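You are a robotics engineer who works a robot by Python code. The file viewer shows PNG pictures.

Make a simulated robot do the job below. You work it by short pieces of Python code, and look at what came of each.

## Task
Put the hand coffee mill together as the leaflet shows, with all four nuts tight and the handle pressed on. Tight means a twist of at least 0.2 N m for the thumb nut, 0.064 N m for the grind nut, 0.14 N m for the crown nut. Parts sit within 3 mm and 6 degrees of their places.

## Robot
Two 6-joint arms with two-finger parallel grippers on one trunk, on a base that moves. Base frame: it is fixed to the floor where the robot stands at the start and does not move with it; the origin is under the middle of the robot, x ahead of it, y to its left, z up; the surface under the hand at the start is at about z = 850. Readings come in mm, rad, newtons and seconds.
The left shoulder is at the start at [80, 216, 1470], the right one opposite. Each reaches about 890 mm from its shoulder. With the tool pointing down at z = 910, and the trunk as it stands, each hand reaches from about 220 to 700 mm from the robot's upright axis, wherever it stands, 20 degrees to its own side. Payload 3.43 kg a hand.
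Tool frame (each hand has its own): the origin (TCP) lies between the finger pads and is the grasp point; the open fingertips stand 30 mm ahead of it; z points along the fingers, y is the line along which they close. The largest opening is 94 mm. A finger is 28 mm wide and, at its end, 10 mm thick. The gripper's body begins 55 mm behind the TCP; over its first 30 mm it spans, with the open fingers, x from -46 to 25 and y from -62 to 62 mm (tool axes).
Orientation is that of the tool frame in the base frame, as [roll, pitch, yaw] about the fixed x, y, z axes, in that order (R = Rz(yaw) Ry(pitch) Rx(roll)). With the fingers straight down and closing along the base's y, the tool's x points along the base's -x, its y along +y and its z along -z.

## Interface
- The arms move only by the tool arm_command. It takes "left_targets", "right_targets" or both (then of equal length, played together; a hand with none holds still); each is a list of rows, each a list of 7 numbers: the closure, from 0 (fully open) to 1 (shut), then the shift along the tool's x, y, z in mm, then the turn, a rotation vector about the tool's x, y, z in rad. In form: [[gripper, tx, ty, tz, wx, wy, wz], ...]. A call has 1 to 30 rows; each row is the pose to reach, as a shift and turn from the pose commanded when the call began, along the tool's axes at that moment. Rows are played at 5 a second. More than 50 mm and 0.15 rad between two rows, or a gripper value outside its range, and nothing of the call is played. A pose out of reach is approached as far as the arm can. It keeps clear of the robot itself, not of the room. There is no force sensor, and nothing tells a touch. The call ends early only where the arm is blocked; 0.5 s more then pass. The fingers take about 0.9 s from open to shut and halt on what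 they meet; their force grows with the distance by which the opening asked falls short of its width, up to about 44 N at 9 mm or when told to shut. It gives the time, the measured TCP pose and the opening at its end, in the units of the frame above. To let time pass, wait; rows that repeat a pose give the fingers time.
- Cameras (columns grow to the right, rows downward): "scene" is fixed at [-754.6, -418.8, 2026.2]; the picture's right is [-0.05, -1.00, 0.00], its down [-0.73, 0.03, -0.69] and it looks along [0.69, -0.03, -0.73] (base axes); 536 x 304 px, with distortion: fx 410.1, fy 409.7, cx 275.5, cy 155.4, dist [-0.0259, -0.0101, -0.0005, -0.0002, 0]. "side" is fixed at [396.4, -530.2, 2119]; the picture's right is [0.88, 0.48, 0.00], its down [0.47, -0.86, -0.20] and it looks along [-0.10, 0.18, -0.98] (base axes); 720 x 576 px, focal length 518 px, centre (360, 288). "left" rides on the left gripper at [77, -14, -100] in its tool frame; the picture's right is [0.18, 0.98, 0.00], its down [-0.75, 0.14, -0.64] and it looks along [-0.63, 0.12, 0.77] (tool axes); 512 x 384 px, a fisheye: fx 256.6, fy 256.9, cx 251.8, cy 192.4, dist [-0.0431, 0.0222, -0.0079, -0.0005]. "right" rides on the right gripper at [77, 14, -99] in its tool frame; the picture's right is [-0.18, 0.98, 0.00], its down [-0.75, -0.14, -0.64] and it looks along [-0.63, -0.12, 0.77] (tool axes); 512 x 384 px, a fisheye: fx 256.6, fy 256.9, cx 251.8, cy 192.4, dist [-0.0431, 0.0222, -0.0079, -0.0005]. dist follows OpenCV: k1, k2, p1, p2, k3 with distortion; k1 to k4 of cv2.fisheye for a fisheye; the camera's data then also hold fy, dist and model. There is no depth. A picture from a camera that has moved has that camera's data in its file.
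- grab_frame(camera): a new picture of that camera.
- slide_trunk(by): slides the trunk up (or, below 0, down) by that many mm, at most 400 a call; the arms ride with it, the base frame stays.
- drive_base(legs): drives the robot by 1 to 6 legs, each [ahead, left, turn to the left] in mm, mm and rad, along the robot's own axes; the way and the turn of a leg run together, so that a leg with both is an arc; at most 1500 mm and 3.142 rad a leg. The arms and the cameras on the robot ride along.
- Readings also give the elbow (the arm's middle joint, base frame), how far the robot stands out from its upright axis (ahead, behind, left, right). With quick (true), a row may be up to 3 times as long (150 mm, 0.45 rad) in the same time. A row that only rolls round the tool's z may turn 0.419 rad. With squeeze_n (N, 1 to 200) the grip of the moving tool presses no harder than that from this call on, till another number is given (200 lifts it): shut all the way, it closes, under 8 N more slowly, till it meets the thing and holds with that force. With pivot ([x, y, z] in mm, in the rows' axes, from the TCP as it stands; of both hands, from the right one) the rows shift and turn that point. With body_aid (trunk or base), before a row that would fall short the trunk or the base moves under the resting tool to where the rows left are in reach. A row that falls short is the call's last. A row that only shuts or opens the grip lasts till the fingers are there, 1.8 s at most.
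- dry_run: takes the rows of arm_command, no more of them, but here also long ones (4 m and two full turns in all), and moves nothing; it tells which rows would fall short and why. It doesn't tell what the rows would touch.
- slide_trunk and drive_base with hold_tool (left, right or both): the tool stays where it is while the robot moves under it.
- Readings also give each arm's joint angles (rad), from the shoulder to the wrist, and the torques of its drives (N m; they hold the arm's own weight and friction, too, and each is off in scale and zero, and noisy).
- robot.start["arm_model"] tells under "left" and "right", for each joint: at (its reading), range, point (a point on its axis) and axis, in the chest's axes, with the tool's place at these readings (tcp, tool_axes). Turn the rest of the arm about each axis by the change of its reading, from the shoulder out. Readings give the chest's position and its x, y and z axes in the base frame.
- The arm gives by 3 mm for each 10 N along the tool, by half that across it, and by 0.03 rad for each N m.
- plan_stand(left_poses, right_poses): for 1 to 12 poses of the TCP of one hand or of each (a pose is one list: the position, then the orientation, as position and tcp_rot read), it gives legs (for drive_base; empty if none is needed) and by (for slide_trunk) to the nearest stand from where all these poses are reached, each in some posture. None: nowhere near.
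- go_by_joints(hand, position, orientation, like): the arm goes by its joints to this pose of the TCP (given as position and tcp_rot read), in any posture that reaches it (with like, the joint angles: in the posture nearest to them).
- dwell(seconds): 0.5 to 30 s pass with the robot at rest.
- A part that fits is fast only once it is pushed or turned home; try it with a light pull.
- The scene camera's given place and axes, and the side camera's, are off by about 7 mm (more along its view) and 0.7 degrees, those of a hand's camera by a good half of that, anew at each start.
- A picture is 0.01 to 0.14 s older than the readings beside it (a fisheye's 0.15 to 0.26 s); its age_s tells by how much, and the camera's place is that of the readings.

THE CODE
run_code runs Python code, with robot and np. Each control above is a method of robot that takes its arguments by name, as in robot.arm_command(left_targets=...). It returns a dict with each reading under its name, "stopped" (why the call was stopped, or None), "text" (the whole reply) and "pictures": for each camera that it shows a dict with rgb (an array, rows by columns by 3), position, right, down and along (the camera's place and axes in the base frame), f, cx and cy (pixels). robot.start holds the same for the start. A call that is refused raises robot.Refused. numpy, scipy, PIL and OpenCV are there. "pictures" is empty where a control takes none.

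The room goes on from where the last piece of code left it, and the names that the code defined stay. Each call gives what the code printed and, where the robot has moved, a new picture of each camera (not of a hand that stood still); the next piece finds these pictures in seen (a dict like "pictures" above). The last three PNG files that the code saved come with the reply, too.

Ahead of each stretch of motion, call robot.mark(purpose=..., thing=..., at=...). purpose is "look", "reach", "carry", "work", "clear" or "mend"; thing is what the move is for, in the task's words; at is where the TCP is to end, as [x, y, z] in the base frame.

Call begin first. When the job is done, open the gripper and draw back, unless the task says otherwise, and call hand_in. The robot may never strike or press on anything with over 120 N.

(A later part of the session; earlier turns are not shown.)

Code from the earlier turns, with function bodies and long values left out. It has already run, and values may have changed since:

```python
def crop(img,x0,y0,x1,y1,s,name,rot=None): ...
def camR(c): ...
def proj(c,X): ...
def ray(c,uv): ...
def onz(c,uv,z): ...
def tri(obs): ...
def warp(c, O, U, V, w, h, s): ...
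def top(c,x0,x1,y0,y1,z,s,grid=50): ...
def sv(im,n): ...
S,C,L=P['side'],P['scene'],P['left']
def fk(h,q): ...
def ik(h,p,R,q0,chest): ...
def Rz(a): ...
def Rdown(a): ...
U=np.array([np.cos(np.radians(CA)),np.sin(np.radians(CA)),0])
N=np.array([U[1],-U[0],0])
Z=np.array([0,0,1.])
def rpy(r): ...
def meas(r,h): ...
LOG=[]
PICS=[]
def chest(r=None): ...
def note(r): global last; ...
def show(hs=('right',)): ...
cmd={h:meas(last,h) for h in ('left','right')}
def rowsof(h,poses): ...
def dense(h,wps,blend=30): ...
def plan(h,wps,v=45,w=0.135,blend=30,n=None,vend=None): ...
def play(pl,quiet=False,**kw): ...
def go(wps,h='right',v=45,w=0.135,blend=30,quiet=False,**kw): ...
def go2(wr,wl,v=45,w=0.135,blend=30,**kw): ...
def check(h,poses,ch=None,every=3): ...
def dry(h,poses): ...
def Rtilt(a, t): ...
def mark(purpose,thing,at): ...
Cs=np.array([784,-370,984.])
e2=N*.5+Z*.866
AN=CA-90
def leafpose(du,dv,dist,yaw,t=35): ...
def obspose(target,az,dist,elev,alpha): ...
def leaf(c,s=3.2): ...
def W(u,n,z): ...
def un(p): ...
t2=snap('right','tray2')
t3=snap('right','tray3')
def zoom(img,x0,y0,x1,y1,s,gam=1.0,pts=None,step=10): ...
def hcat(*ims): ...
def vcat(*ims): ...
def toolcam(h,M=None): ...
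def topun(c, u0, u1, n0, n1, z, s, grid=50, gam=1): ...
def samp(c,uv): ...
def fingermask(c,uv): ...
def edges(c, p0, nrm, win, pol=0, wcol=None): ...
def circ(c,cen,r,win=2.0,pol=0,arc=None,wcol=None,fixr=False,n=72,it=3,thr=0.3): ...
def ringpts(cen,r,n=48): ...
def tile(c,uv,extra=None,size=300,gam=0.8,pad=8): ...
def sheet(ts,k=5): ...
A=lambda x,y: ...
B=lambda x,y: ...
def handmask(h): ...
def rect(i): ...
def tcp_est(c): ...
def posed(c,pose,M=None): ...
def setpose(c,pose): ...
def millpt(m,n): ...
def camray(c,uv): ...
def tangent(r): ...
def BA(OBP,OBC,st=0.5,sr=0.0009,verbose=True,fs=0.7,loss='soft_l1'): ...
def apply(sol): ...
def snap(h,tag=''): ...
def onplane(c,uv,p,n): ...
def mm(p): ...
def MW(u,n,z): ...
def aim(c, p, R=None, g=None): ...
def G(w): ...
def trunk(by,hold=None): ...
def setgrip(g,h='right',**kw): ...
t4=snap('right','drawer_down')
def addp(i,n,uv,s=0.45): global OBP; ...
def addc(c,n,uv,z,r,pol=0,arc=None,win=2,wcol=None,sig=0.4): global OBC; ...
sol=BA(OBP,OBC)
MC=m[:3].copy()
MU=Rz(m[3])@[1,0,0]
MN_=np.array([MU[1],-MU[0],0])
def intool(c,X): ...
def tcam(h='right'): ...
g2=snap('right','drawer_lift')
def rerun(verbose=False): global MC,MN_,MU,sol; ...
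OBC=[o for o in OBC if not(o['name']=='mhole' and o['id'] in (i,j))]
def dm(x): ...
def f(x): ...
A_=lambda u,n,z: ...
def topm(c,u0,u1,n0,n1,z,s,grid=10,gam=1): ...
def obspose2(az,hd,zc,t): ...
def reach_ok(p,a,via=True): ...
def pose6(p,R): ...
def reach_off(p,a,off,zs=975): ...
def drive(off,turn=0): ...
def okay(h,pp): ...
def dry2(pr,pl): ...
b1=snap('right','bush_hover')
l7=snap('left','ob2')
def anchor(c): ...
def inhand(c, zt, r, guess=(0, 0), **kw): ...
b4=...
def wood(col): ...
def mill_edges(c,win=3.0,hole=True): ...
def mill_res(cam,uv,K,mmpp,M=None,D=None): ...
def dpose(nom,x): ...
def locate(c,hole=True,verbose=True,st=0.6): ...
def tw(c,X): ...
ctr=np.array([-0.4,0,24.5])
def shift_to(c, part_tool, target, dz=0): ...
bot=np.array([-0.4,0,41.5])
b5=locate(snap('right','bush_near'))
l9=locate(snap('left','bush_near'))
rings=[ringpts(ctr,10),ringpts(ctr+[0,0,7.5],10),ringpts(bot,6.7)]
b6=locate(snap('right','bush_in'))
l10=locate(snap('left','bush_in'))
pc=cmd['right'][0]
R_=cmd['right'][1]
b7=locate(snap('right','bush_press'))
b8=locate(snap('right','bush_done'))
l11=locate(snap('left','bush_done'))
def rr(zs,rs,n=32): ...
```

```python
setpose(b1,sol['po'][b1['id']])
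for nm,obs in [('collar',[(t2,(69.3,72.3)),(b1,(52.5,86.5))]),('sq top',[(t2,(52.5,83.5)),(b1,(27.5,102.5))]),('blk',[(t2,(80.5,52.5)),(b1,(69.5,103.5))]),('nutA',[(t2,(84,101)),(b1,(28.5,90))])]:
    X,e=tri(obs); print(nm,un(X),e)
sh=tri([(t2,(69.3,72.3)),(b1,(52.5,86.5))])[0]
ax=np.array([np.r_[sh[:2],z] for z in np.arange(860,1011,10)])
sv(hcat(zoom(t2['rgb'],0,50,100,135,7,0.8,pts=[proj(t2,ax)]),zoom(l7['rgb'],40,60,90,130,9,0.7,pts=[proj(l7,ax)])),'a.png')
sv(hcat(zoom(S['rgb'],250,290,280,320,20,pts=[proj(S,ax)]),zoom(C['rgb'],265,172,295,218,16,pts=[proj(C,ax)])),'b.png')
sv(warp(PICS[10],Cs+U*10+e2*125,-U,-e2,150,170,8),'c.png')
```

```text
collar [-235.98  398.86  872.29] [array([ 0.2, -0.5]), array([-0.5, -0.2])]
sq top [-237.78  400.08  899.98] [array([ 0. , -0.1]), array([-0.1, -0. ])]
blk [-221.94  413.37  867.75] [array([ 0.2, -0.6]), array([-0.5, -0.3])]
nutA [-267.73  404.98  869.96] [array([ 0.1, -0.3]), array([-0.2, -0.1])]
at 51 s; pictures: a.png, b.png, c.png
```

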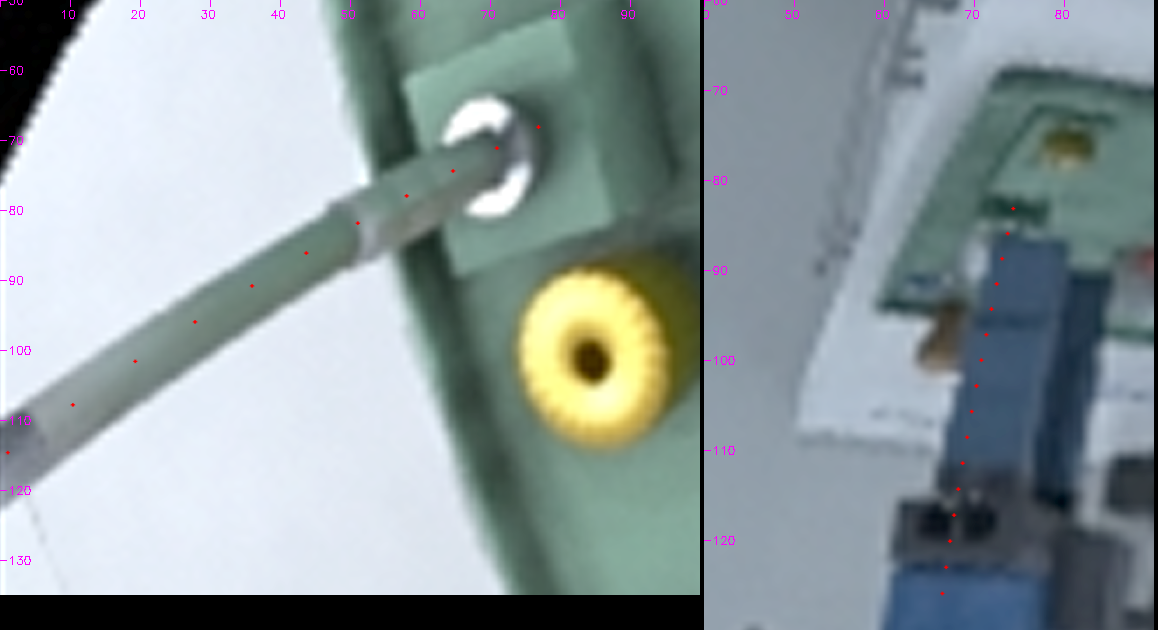

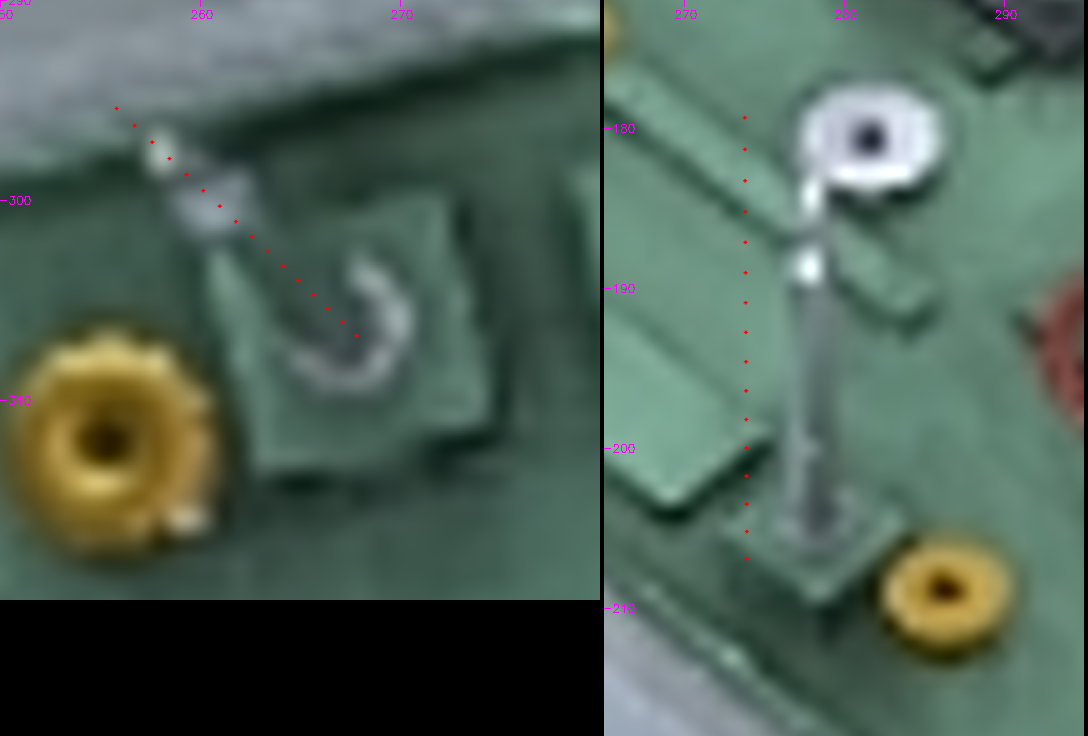

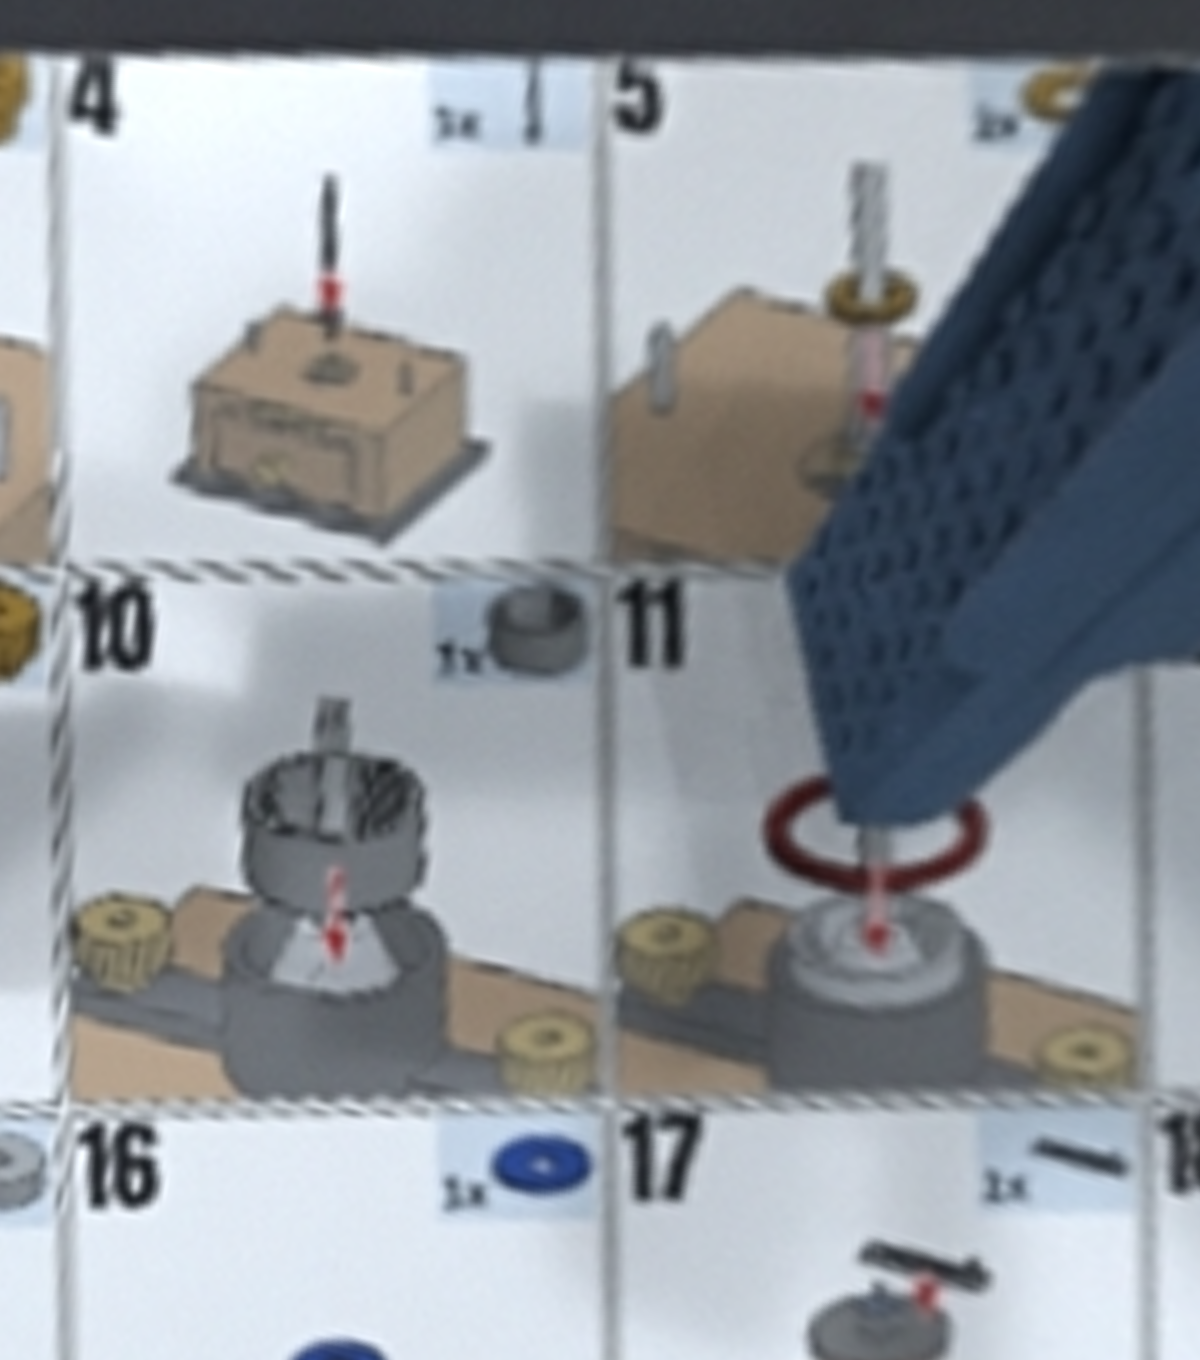

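```python
SH=W(-236.3,399.2,0)
mark('reach','shaft',SH+Z*968)
wp=[(MW(-70,-60,1003),Rdown(48),G(36)),(W(170,490,985),Rdown(12),G(50)),(W(-100,490,975),Rdown(-28),G(50)),(W(-232,462,972),Rdown(-46),G(50)),(SH+N*42+Z*970,Rdown(AN),G(50))]
pp=plan('right',wp,blend=30)
if okay('right',pp):
    play({'right':pp})
    s1=snap('right','shaft_side')
    ax=np.array([SH+Z*z for z in np.arange(860,1011,10)])
    sv(zoom(s1['rgb'],190,10,330,170,8,0.8,pts=[proj(s1,ax)]),'a.png')
```

```text
right t 55.8 p [ 123.5 -483.3  969.6] err [-1.2   1.41 -0.4 ] rot err [-0.09  0.27  0.04] w 50.3 q [ 1.37  0.15  0.    1.71 -0.   -1.87 -0.81] chest z 1469.5 stop None
at 56 s; pictures: scene, right, side, a.png
```

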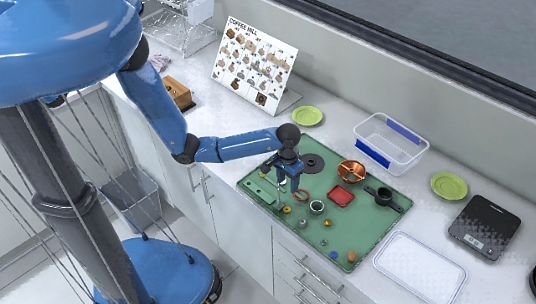

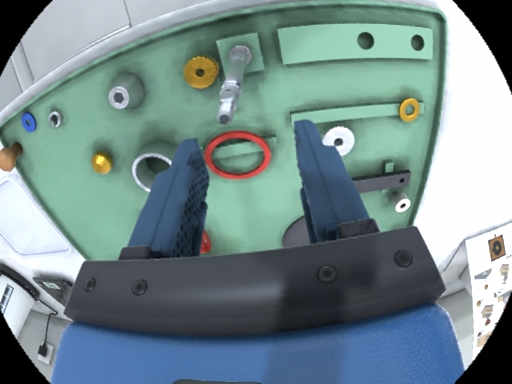

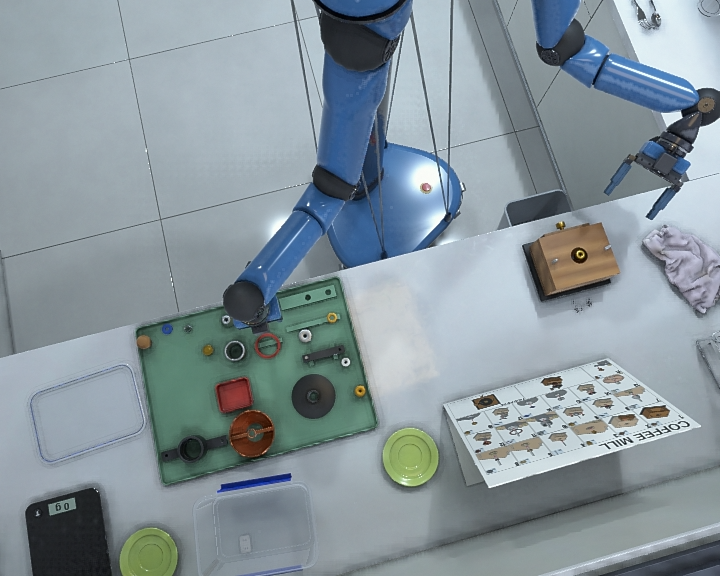

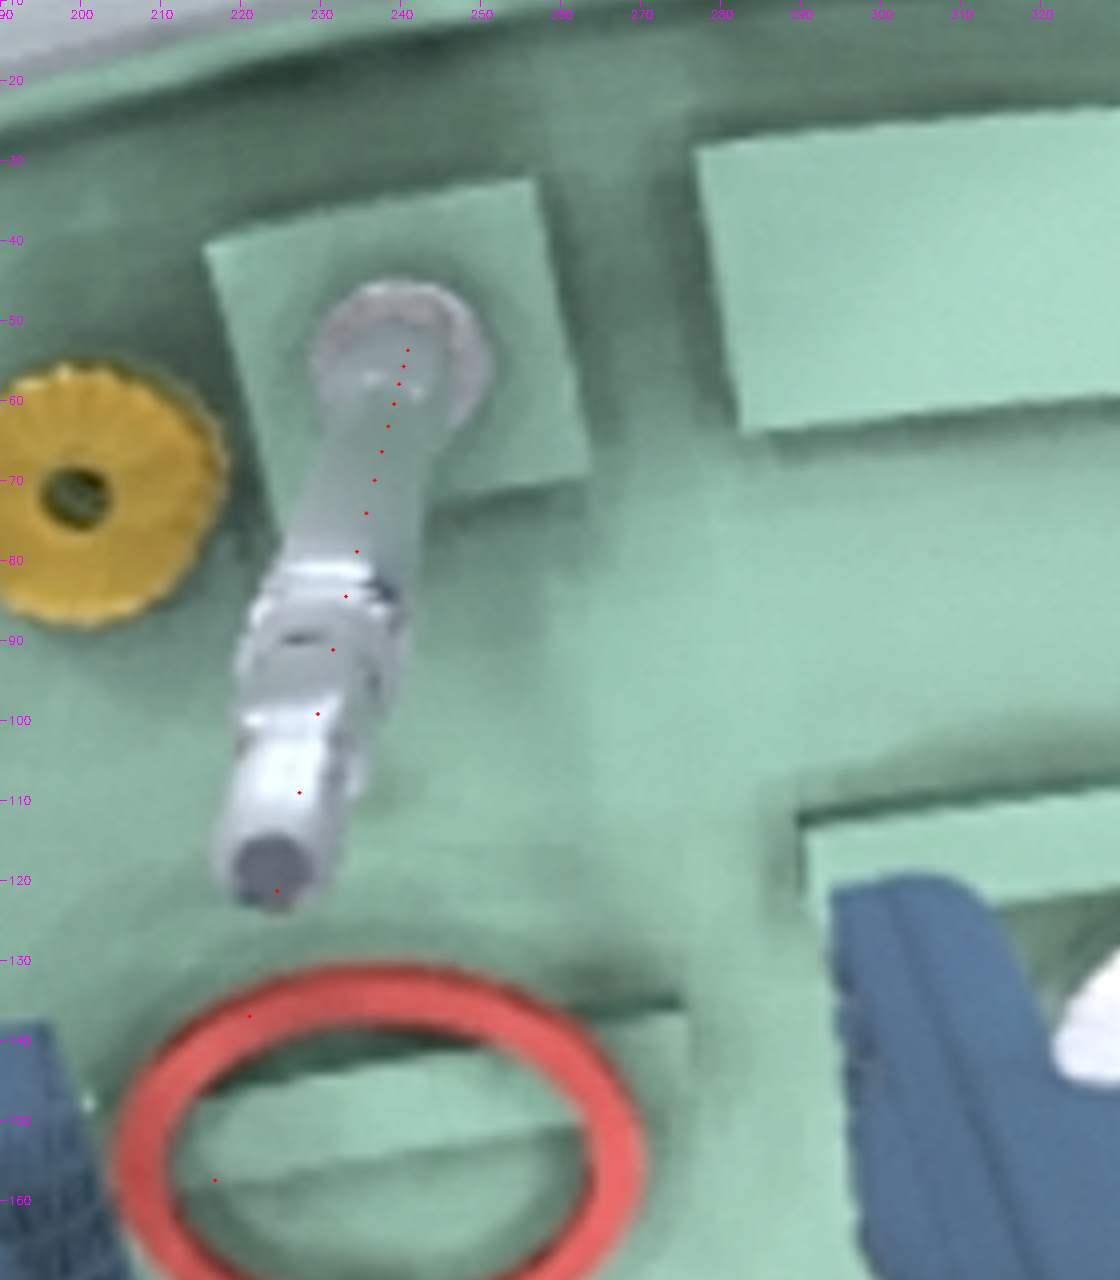

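```python
C_=sol['C']
ts=[addc(s1,'rackh',C_['rackh'][:3],0,7.4,1),addc(s1,'washh',C_['washh'][:3],0,5.5,0,wcol=[1,0,-1]),addc(s1,'whiteh',C_['whiteh'][:3],0,4,1),addc(s1,'blue',C_['blue'][:3],0,12.3,0,wcol=[0,1,-1]),
addc(s1,'coneh',C_['coneh'][:3],0,4.8,1),addc(s1,'nutAh',(199.5,72),870,3.2,1),addc(t2,'nutAh',(84,101),870,3.2,1),addc(s1,'gnuth',C_['gnuth'][:3],0,4.2,1),addc(s1,'crankh',C_['crankh'][:3],0,3.2,1),
addc(s1,'collar',(240,56),871,8,0,wcol=[-1,1,-.5],arc=[(20,260)]),addc(b1,'collar',(52.5,86.5),871,8,0,wcol=[-1,1,-.5],arc=[(-60,170)]),addc(t2,'collar',(69.3,72.3),871,8,-1,arc=[(-140,110)])]
sv(sheet(ts,6),'a.png')
rerun(); C_=sol['C']
for n in C_: print(n,un(C_[n][:3]),round(C_[n][3],2))
print(s1['pose'][0]-tcp_est(s1)[0],un(s1['pose'][0]))
sv(vcat(hcat(topun(s1,-365,-320,380,425,872,14,10),topun(t3,-365,-320,380,425,872,14,10)),hcat(topun(s1,-455,-420,392,427,865,12,10),topun(t4,-455,-420,392,427,865,12,10),topun(g2,-455,-420,392,427,865,12,10))),'b.png')
sv(hcat(topun(s1,-250,-222,385,413,899,20,5),topun(s1,-250,-222,385,413,975,20,5)),'c.png')
```

```text
43 rackh [-136.71  397.07  860.17] 7.55 0.07 72
43 washh [-90.88 461.06 861.57] 5.44 0.03 72
43 whiteh [-84.28 572.8  875.05] 3.52 0.06 72
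43 blue [-489.68  389.45  854.77] 12.63 0.06 72
43 coneh [-341.66  405.16  870.87] 4.88 0.12 72
43 nutAh [-268.61  405.24  870.  ] 3.32 0.13 72
13 nutAh [-268.66  405.05  870.  ] 3.32 0.08 72
43 gnuth [-164.56  488.44  862.04] 4.24 0.14 71
43 crankh [-90.86 539.56 869.42] 2.82 0.09 72
43 collar [-236.48  398.66  871.  ] 8.01 0.11 46
30 collar [-236.9   399.55  871.  ] 8.15 0.1 46
13 collar [-236.67  397.32  871.  ] 8.04 0.1 39
cost 193.90901811745744 1110
right [-5.93 -0.05  9.37] [-0.27 -0.34 -0.36] sd [0.31 0.26 0.58] [0.06 0.07 0.07]
left [ 1.31 -1.48  2.17] [-0.85 -0.77 -0.18] sd [0.42 0.36 0.62] [0.06 0.07 0.07]
finger [13.79  0.98 -0.02] [0.19 0.23 0.47]
mill [697.91   2.07 934.84  43.17  79.85  64.42  66.11  24.02] [0.3  0.38 0.45 0.12 0.24 0.24 0.27 0.31]
blue [-490.02  389.19  854.64] 12.47
bush [-83.81 396.29 869.75] 10.04
bushh [-83.76 396.05 869.85] 4.72
collar [-236.29  398.29  871.85] 8.02
coneh [-341.32  404.72  871.53] 4.83
crankh [-88.94 541.41 867.58] 3.13
crown_t [139915.26 -50057.02   1017.72] 149177.47
gnuth [-163.91  489.    861.22] 4.24
hous_h2 [-540.47  683.61  861.64] 3.26
hous_in [-473.98  682.64  889.51] 24.34
lid [-176.38  634.02  853.96] 53.49
mhole [515.13 470.88 934.84] 19.62
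nutAh [-268.52  405.04  869.73] 3.33
nutBh [-65.92 651.51 867.71] 3.18
rackh [-136.06  396.98  859.47] 7.6
ring [-335.12  484.57  875.62] 23.84
washh [-89.91 461.34 860.89] 5.49
white [-82.63 575.46 871.98] 10.31
whiteh [-82.31 575.09 873.31] 3.88
[0.01 0.11 0.24] [-237.27  440.27  969.24]
at 56 s; pictures: a.png, b.png, c.png
```

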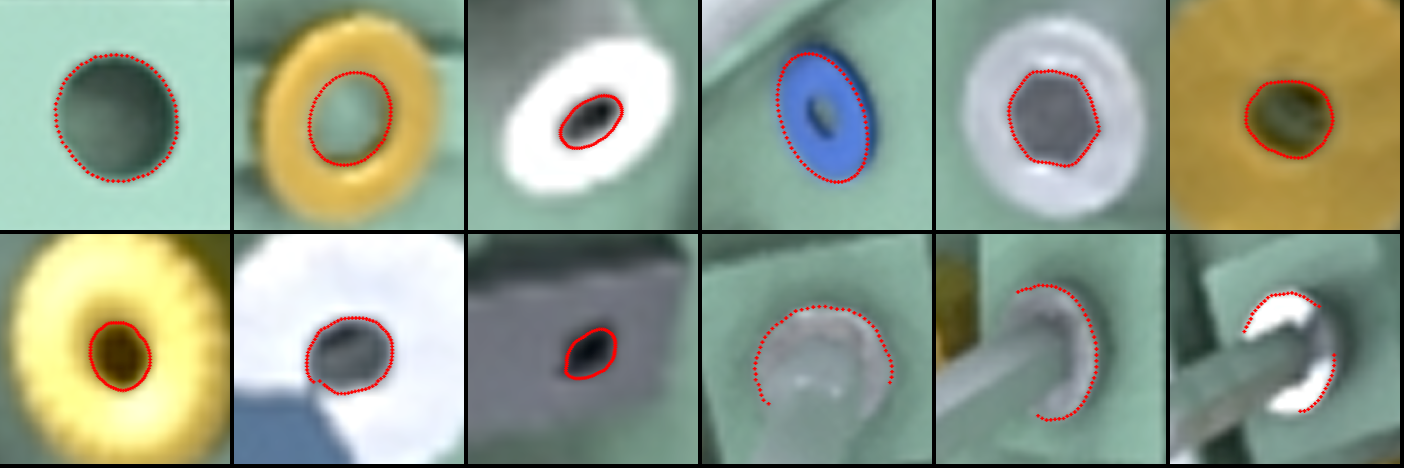

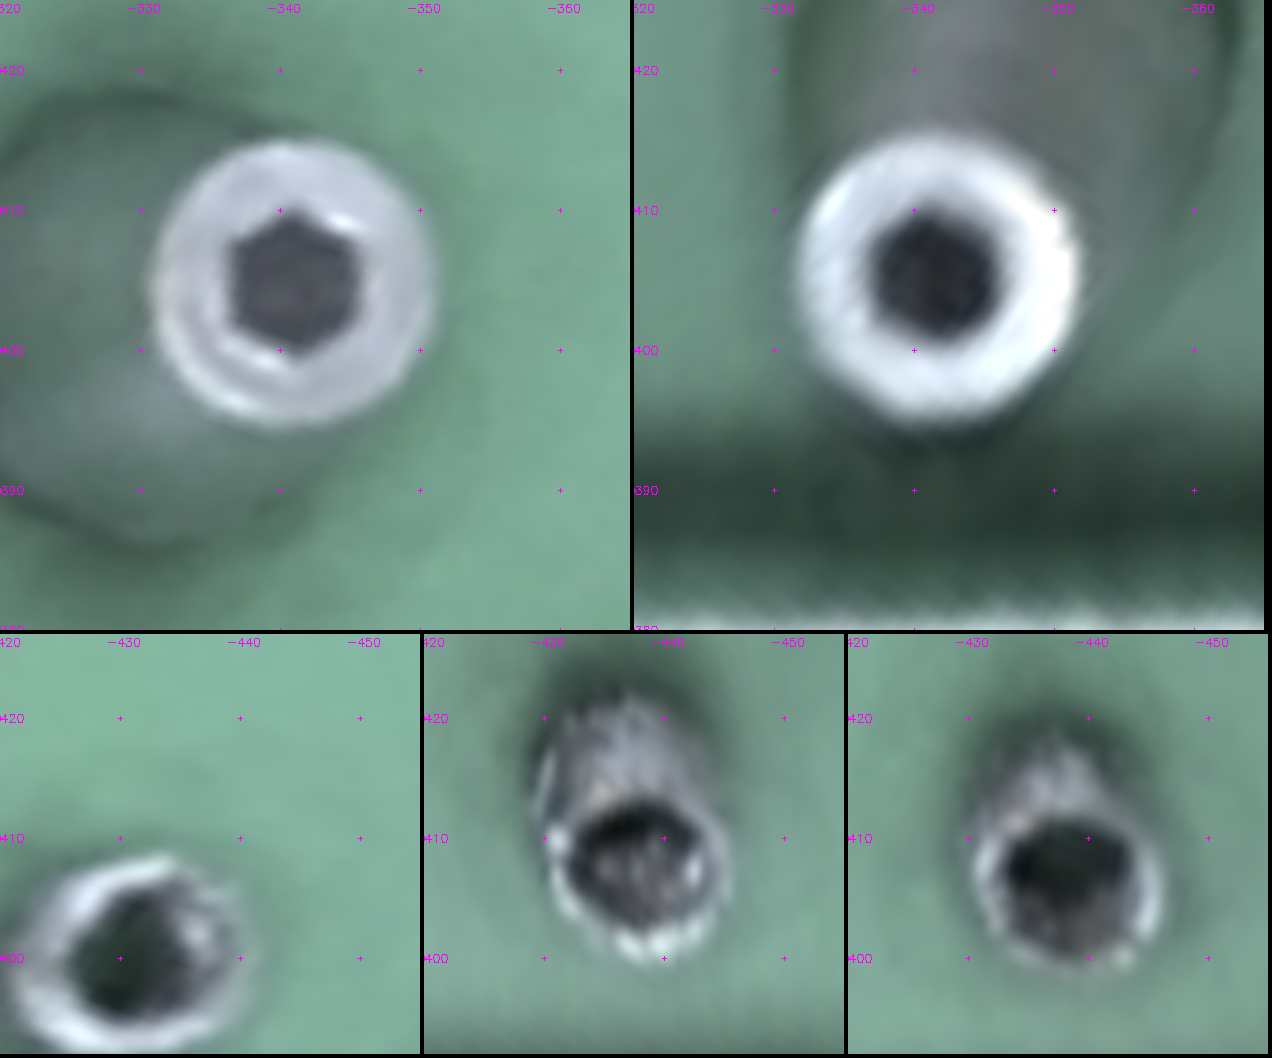

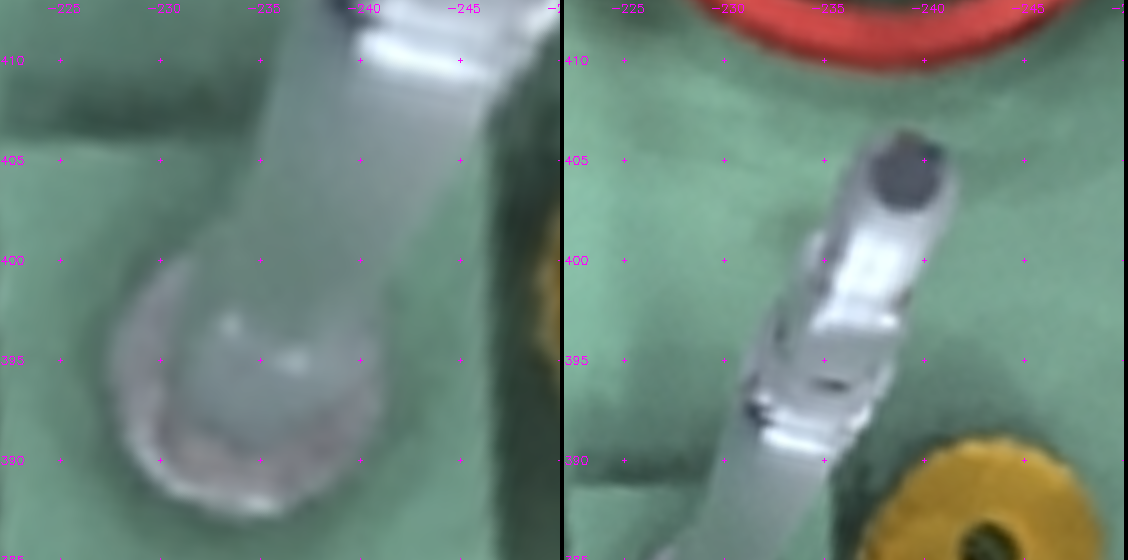

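```python
OBC=[o for o in OBC if o['name']!='crown_t']; rerun(); C_=sol['C']
SH=C_['collar'][:3]*[1,1,0]; print(un(SH))
go([aim(s1,SH+Z*957,Rdown(AN),G(22))],v=16)
s2=snap('right','shaft_at')
ax=np.array([SH+Z*z for z in np.arange(870,1001,10)])
print(un(s2['pose'][0]))
sv(zoom(s2['rgb'],200,60,300,260,6,0.8,pts=[proj(s2,ax)]),'a.png')
```

```text
cost 145.53919385281958 1082
right [-5.95 -0.04  9.37] [-0.27 -0.34 -0.35] sd [0.31 0.26 0.58] [0.06 0.07 0.07]
left [ 1.31 -1.48  2.17] [-0.85 -0.77 -0.18] sd [0.42 0.36 0.62] [0.06 0.07 0.07]
finger [13.79  0.98 -0.02] [0.19 0.24 0.47]
mill [697.91   2.07 934.84  43.17  79.85  64.42  66.11  24.02] [0.3  0.38 0.45 0.12 0.24 0.24 0.27 0.31]
[-236.27  398.28    0.  ]
right t 57.1 p [  95.7 -454.9  957.5] err [-1.31 -1.76 -0.26] rot err [-0.07 -0.13  0.14] w 22.0 q [ 1.45  0.08  0.    1.77  0.01 -1.85 -0.89] chest z 1469.5 stop None
[-237.32  399.54  957.31]
at 57 s; pictures: scene, right, side, a.png
```

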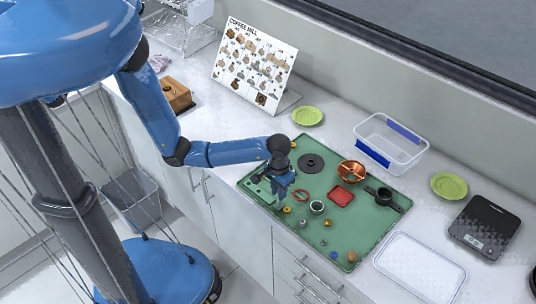

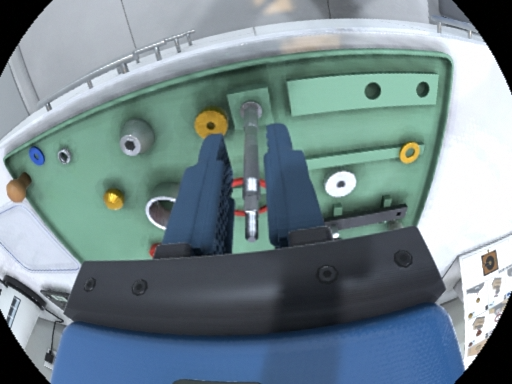

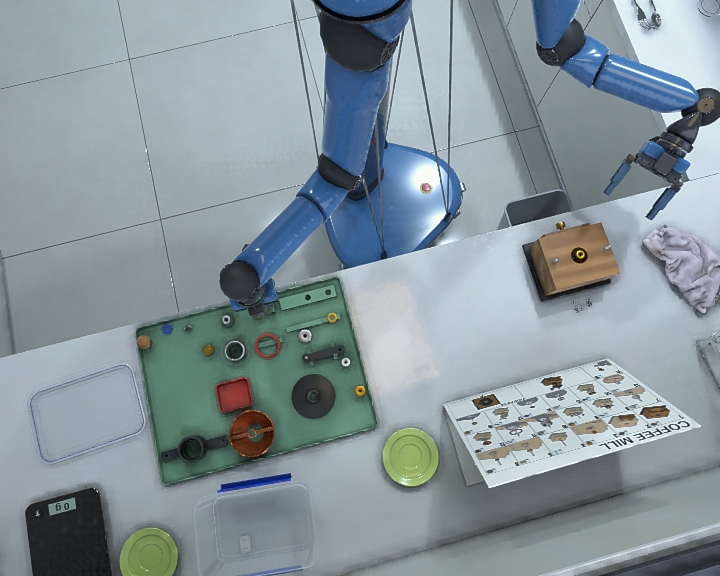

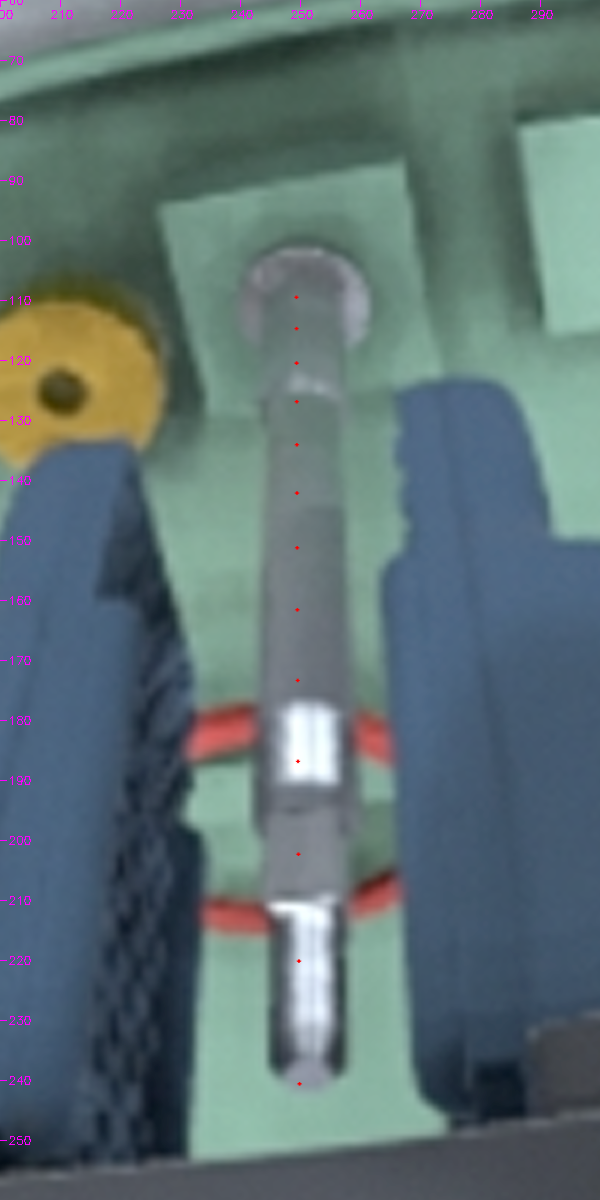

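```python
ts=[addc(s2,'rackh',C_['rackh'][:3],0,7.4,1),addc(s2,'washh',C_['washh'][:3],0,5.5,0,wcol=[1,0,-1]),addc(s2,'blue',C_['blue'][:3],0,12.3,0,wcol=[0,1,-1]),addc(s2,'coneh',C_['coneh'][:3],0,4.8,1),addc(s2,'nutAh',C_['nutAh'][:3],0,3.2,1),addc(s2,'gnuth',C_['gnuth'][:3],0,4.2,1),addc(s2,'collar',C_['collar'][:3],0,8,0,wcol=[-1,1,-.5],arc=[(20,245)])]
addp(s1['id'],'shtop',(224,118),.5); addp(s2['id'],'shtop',(251,239.3),.5)
rerun(); C_=sol['C']; top_=sol['P']['shtop']; print('top',un(top_),'collar',un(C_['collar'][:3]))
print('tool',intool(s2,top_),intool(s2,C_['collar'][:3]))
for nm,uv,r in [('hex top',(251,124),4.3),('thread0',(251,177),3.9),('sq0',(251,195),3.5),('sq1',(251,210.5),2.8)]:
    print(nm,un(onplane(s2,np.array(uv,float),C_['collar'][:3]-N*r,N)))
for nm,a,b in [('hex',(243.6,118),(257.7,118)),('round',(243.3,165),(258.5,165)),('M',(242.5,190),(259.3,190)),('sq',(244.3,204),(258,204)),('top thr',(244.7,228),(257.8,228))]:
    X=onplane(s2,np.array([a,b]),C_['collar'][:3],N); print(nm,np.linalg.norm(X[0]-X[1]))
```

```text
44 rackh [-135.03  397.76  859.47] 7.61 0.06 72
44 washh [-89.11 462.23 860.88] 5.4 0.04 72
44 blue [-489.28  388.91  854.59] 12.69 0.06 72
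44 coneh [-340.79  405.08  871.52] 4.81 0.14 72
44 nutAh [-267.93  405.46  869.73] 3.25 0.08 72
44 gnuth [-163.26  489.79  861.21] 4.18 0.09 72
44 collar [-235.5   399.02  871.85] 7.96 0.09 45
cost 153.7819346008483 1190
right [-5.94 -0.06  9.36] [-0.26 -0.33 -0.35] sd [0.3  0.25 0.57] [0.06 0.07 0.07]
left [ 1.3  -1.47  2.21] [-0.84 -0.77 -0.17] sd [0.42 0.36 0.62] [0.06 0.07 0.07]
finger [13.79  0.98  0.  ] [0.19 0.23 0.47]
mill [697.89   2.04 934.84  43.16  79.84  64.42  66.1   24.02] [0.3  0.38 0.45 0.12 0.24 0.24 0.27 0.31]
top [-236.3   398.31  988.89] collar [-236.08  398.33  872.14]
tool [  0.74   1.54 -31.8 ] [ 1.15  1.44 84.95]
hex top [-235.08  394.03  904.18]
thread0 [-235.48  394.43  957.44]
sq0 [-235.62  394.83  968.91]
sq1 [-235.8   395.53  977.08]
hex 10.562051178829469
round 7.8693577812268565
M 7.575471870775376
sq 5.777907149821179
top thr 5.003504856971956
at 57 s; pictures: none, as the robot has not moved
```

```python
R_=cmd['right'][1]; pc=cmd['right'][0]+R_@np.array([0.8,1.4,0])
play({'right':[(pc,R_,G(16)),(pc,R_,1)]},quiet=True); setgrip(1.0)
s3=snap('right','shaft_grip')
mark('carry','shaft',MW(0,0,1030))
BIAS_M=np.array([-1.5,1.0,-1.5])   # measured minus commanded, at the mill
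aM=float(sol['mill'][3]); RM=Rz(aM-AN)@R_
wp=[(pc+Z*36,),(W(-190,480,1002),Rz(10)@R_),(W(-60,540,1006),Rz(30)@R_),(W(170,560,1012),Rz(58)@R_),(MW(-150,70,1042),Rz(78)@R_),(MW(-60,50,1062),Rz(88)@R_),(MW(0,0,1054)-BIAS_M,RM)]
pp=plan('right',wp,blend=18); print(len(pp))
if okay('right',pp):
    play({'right':pp})
    s4=locate(snap('right','shaft_over')); l12=locate(snap('left','shaft_over'))
    sv(hcat(zoom(s3['rgb'],220,80,285,255,5,0.8),zoom(s4['rgb'],220,80,285,255,5,0.8),zoom(l12['rgb'],205,45,275,155,8,0.6)),'a.png')
```

```text
right t 58.0 p [  96.5 -451.8  957.2] err [-1.01 -0.2  -0.56] rot err [-0.28  0.01  0.08] w 6.9 q [ 1.45  0.07  0.    1.78  0.   -1.85 -0.89] chest z 1469.5 stop None
21
right t 62.7 p [ 696.6    1.1 1049.7] err [-2.79  0.06 -5.8 ] rot err [-0.33 -0.02  0.28] w 6.9 q [-0.41  0.62  0.    1.26  0.   -1.88 -0.61] chest z 1469.5 stop None
46 right dp [0.02 0.22 0.9 ] dr [ 0.06 -0.   -0.12] n [14 35 42 43 45] med [-0.55, -0.14, 0.11, 0.06, 0.17] mad 0.18
47 left dp [-0.34 -0.24 -0.35] dr [ 0.03  0.1  -0.05] n [47 39 43 47 48] med [0.01, -0.1, 0.14, 0.06, -0.04] mad 0.17
at 63 s; pictures: scene, right, side, a.png
```

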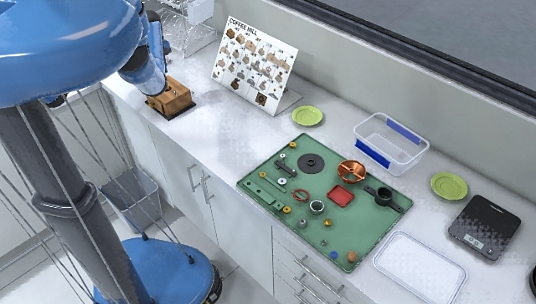

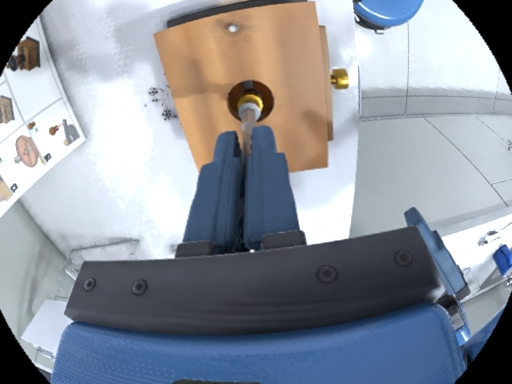

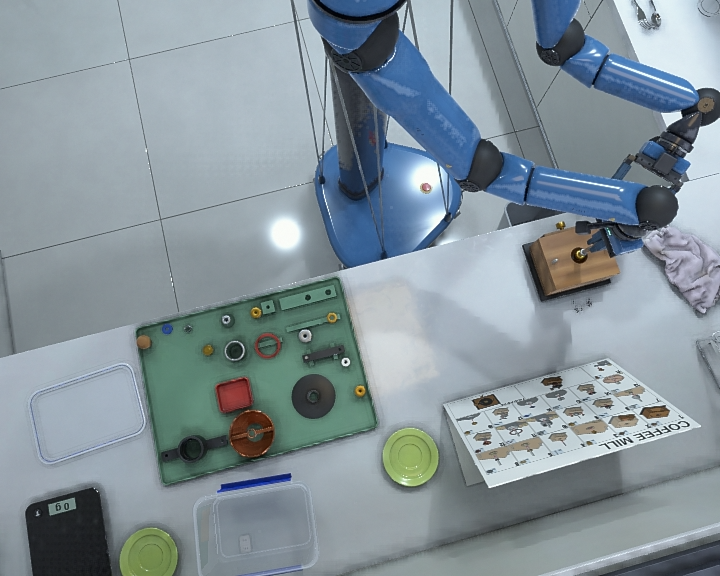

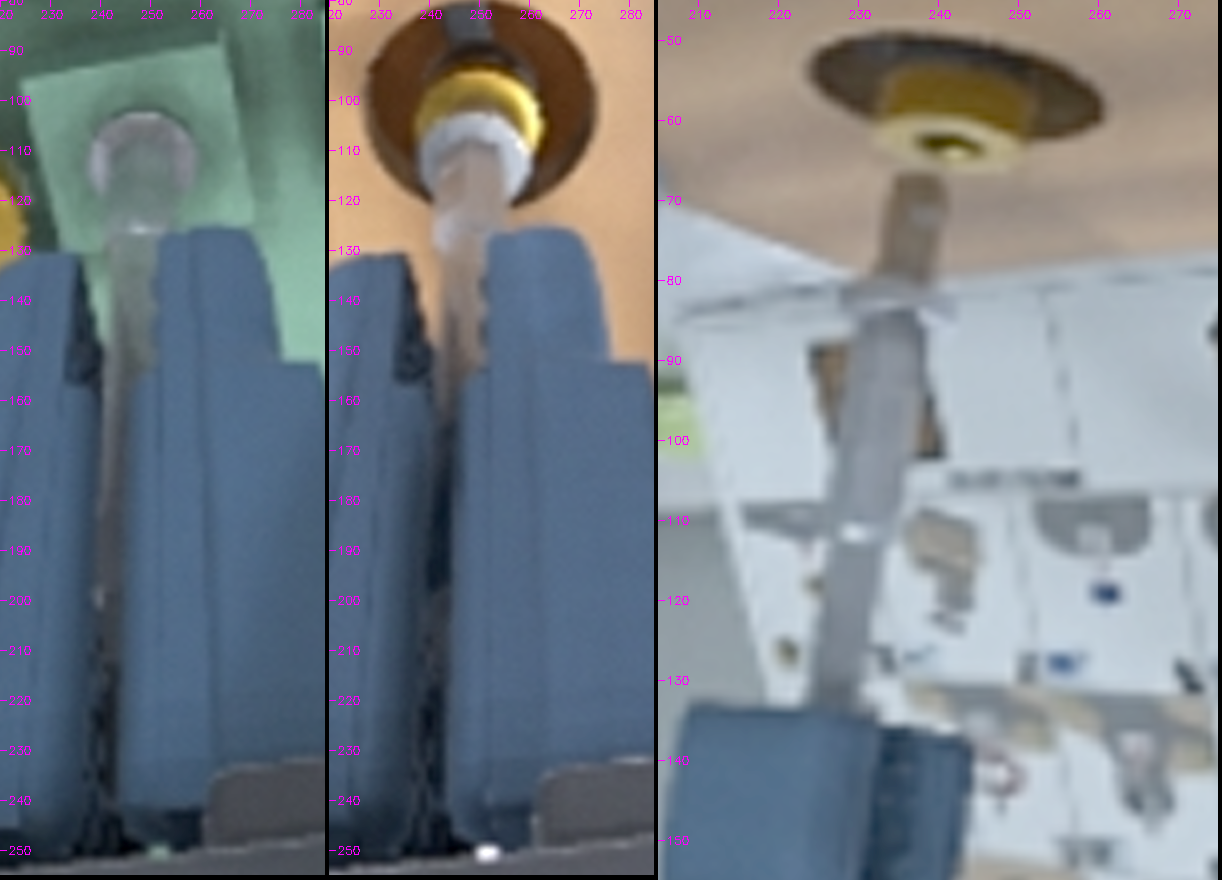

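```python
ob=circ(b8,np.r_[MC[:2],943],10,1.5,-1,arc=[(-30,150)],fixr=True); print('bush',mm(ob['c']))
ob2=circ(b8,np.r_[MC[:2],943],10,1.5,0,wcol=[-1,-1,0]); print('bush',mm(ob2['c']),ob2['r'])
o=inhand(s4,85,8,pol=0,wcol=[0,0,-1],arc=[(-115,115)],fixr=True,win=1.5); print('collar in hand',o['c'],o['rms']); col=o['c']
o3=inhand(s3,85,8,pol=0,wcol=[-1,1,-.5],arc=[(-115,115)],fixr=True,win=1.5); print('at grip',o3['c'])
print('collar',mm(tw(s4,col)),'pin',mm(tw(s4,col+[0,0,17])),'tilt',s4['pose'][1][:,2])
rings=[ringpts(col,8,24),ringpts(col+[0,0,17],4,12),ringpts(col+[0,0,-31],4.8,12),ringpts(col+[0,0,-54],4,12)]
sv(hcat(zoom(s4['rgb'],228,85,272,135,16,0.8,pts=[proj(s4,tw(s4,r)) for r in rings[:2]]+[proj(s4,ringpts(ob2['c'],10))],step=5),zoom(l12['rgb'],215,52,260,137,11,0.6,pts=[proj(l12,tw(s4,r)) for r in rings]+[proj(l12,ringpts(ob2['c'],4.3,16))],step=5)),'a.png')
```

```text
bush [  0.04   0.51 943.  ]
bush [  0.14   0.49 943.  ] 9.926914235809482
collar in hand [ 0.31  0.13 85.  ] 0.1657946393575803
at grip [ 0.26 -0.21 85.  ]
collar [ -3.03   0.22 966.04] pin [ -3.05   0.21 949.04] tilt [-0. -0. -1.]
at 63 s; pictures: a.png
```

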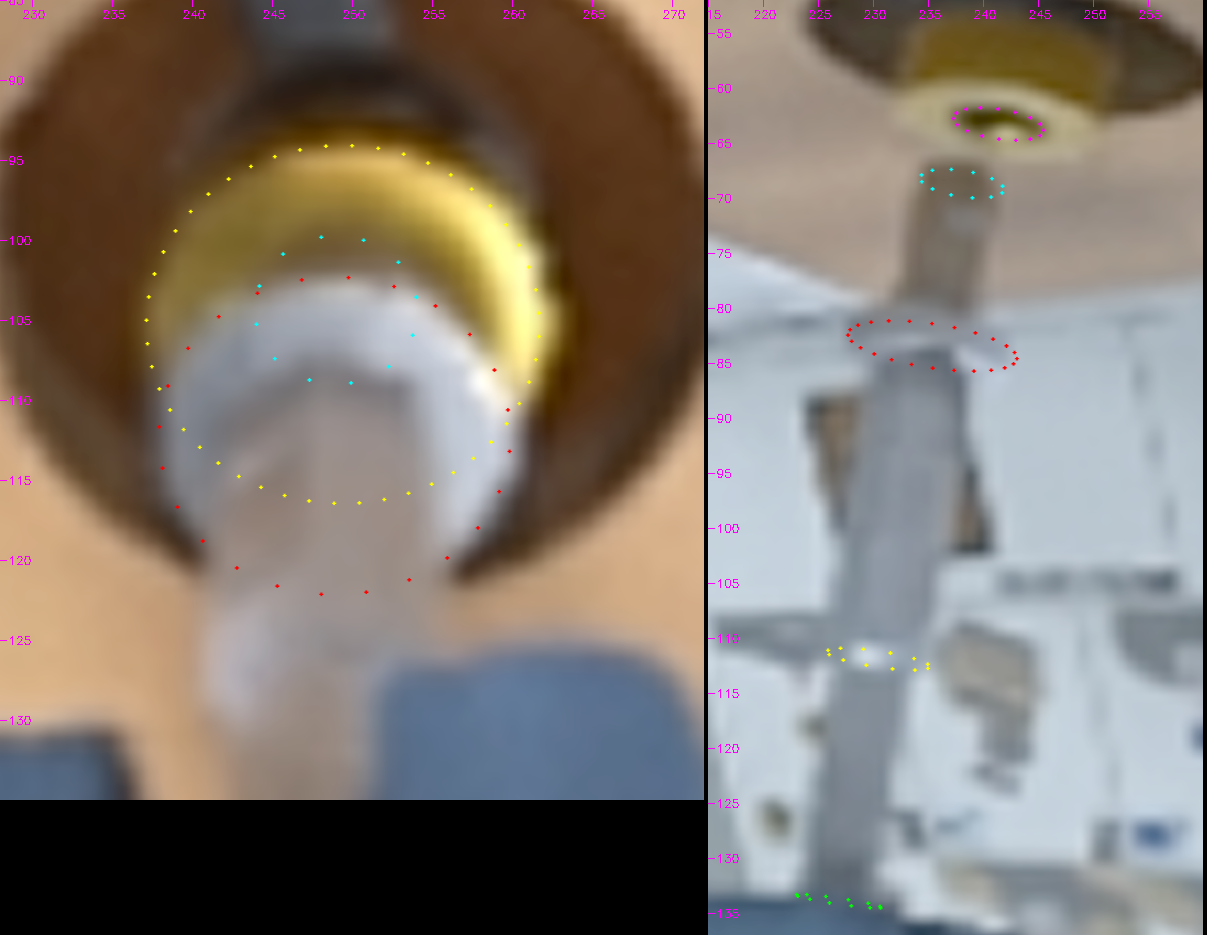

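```python
AX=np.r_[ob2['c'][:2],0]*0.7+MC*[1,1,0]*0.3; pin=col+[0.3,0,17.5]
go([(shift_to(s4,pin,AX+Z*943,1.5),)],v=4)
s5=locate(snap('right','shaft_near')); l13=locate(snap('left','shaft_near'))
print('pin',mm(tw(s5,pin)),mm(AX))
rings=[ringpts(col,8,24),ringpts(pin,4,12)]
sv(hcat(zoom(s5['rgb'],228,85,272,135,16,0.8,pts=[proj(s5,tw(s5,r)) for r in rings[:2]]+[proj(s5,ringpts(ob2['c'],10))],step=5),zoom(l13['rgb'],222,50,260,90,20,0.6,pts=[proj(l13,tw(s5,r)) for r in rings]+[proj(l13,ringpts(ob2['c'],4.3,16))],step=5)),'a.png')
```

```text
right t 63.7 p [ 700.3    3.3 1049.8] err [-1.69 -0.   -1.66] rot err [-0.33 -0.02  0.28] w 6.9 q [-0.41  0.63  0.    1.24  0.   -1.87 -0.61] chest z 1469.5 stop None
48 right dp [ 0.87  0.51 -0.77] dr [ 0.08 -0.03 -0.08] n [14 25 44 39 44] med [-0.51, -0.14, 0.18, 0.14, 0.18] mad 0.20
49 left dp [-0.11 -0.77 -0.46] dr [ 0.06  0.1  -0.04] n [47 39 39 46 48] med [0.02, -0.16, 0.26, 0.07, 0.04] mad 0.17
pin [  1.36   0.54 946.76] [0.1  0.34 0.  ]
at 64 s; pictures: scene, right, side, a.png
```

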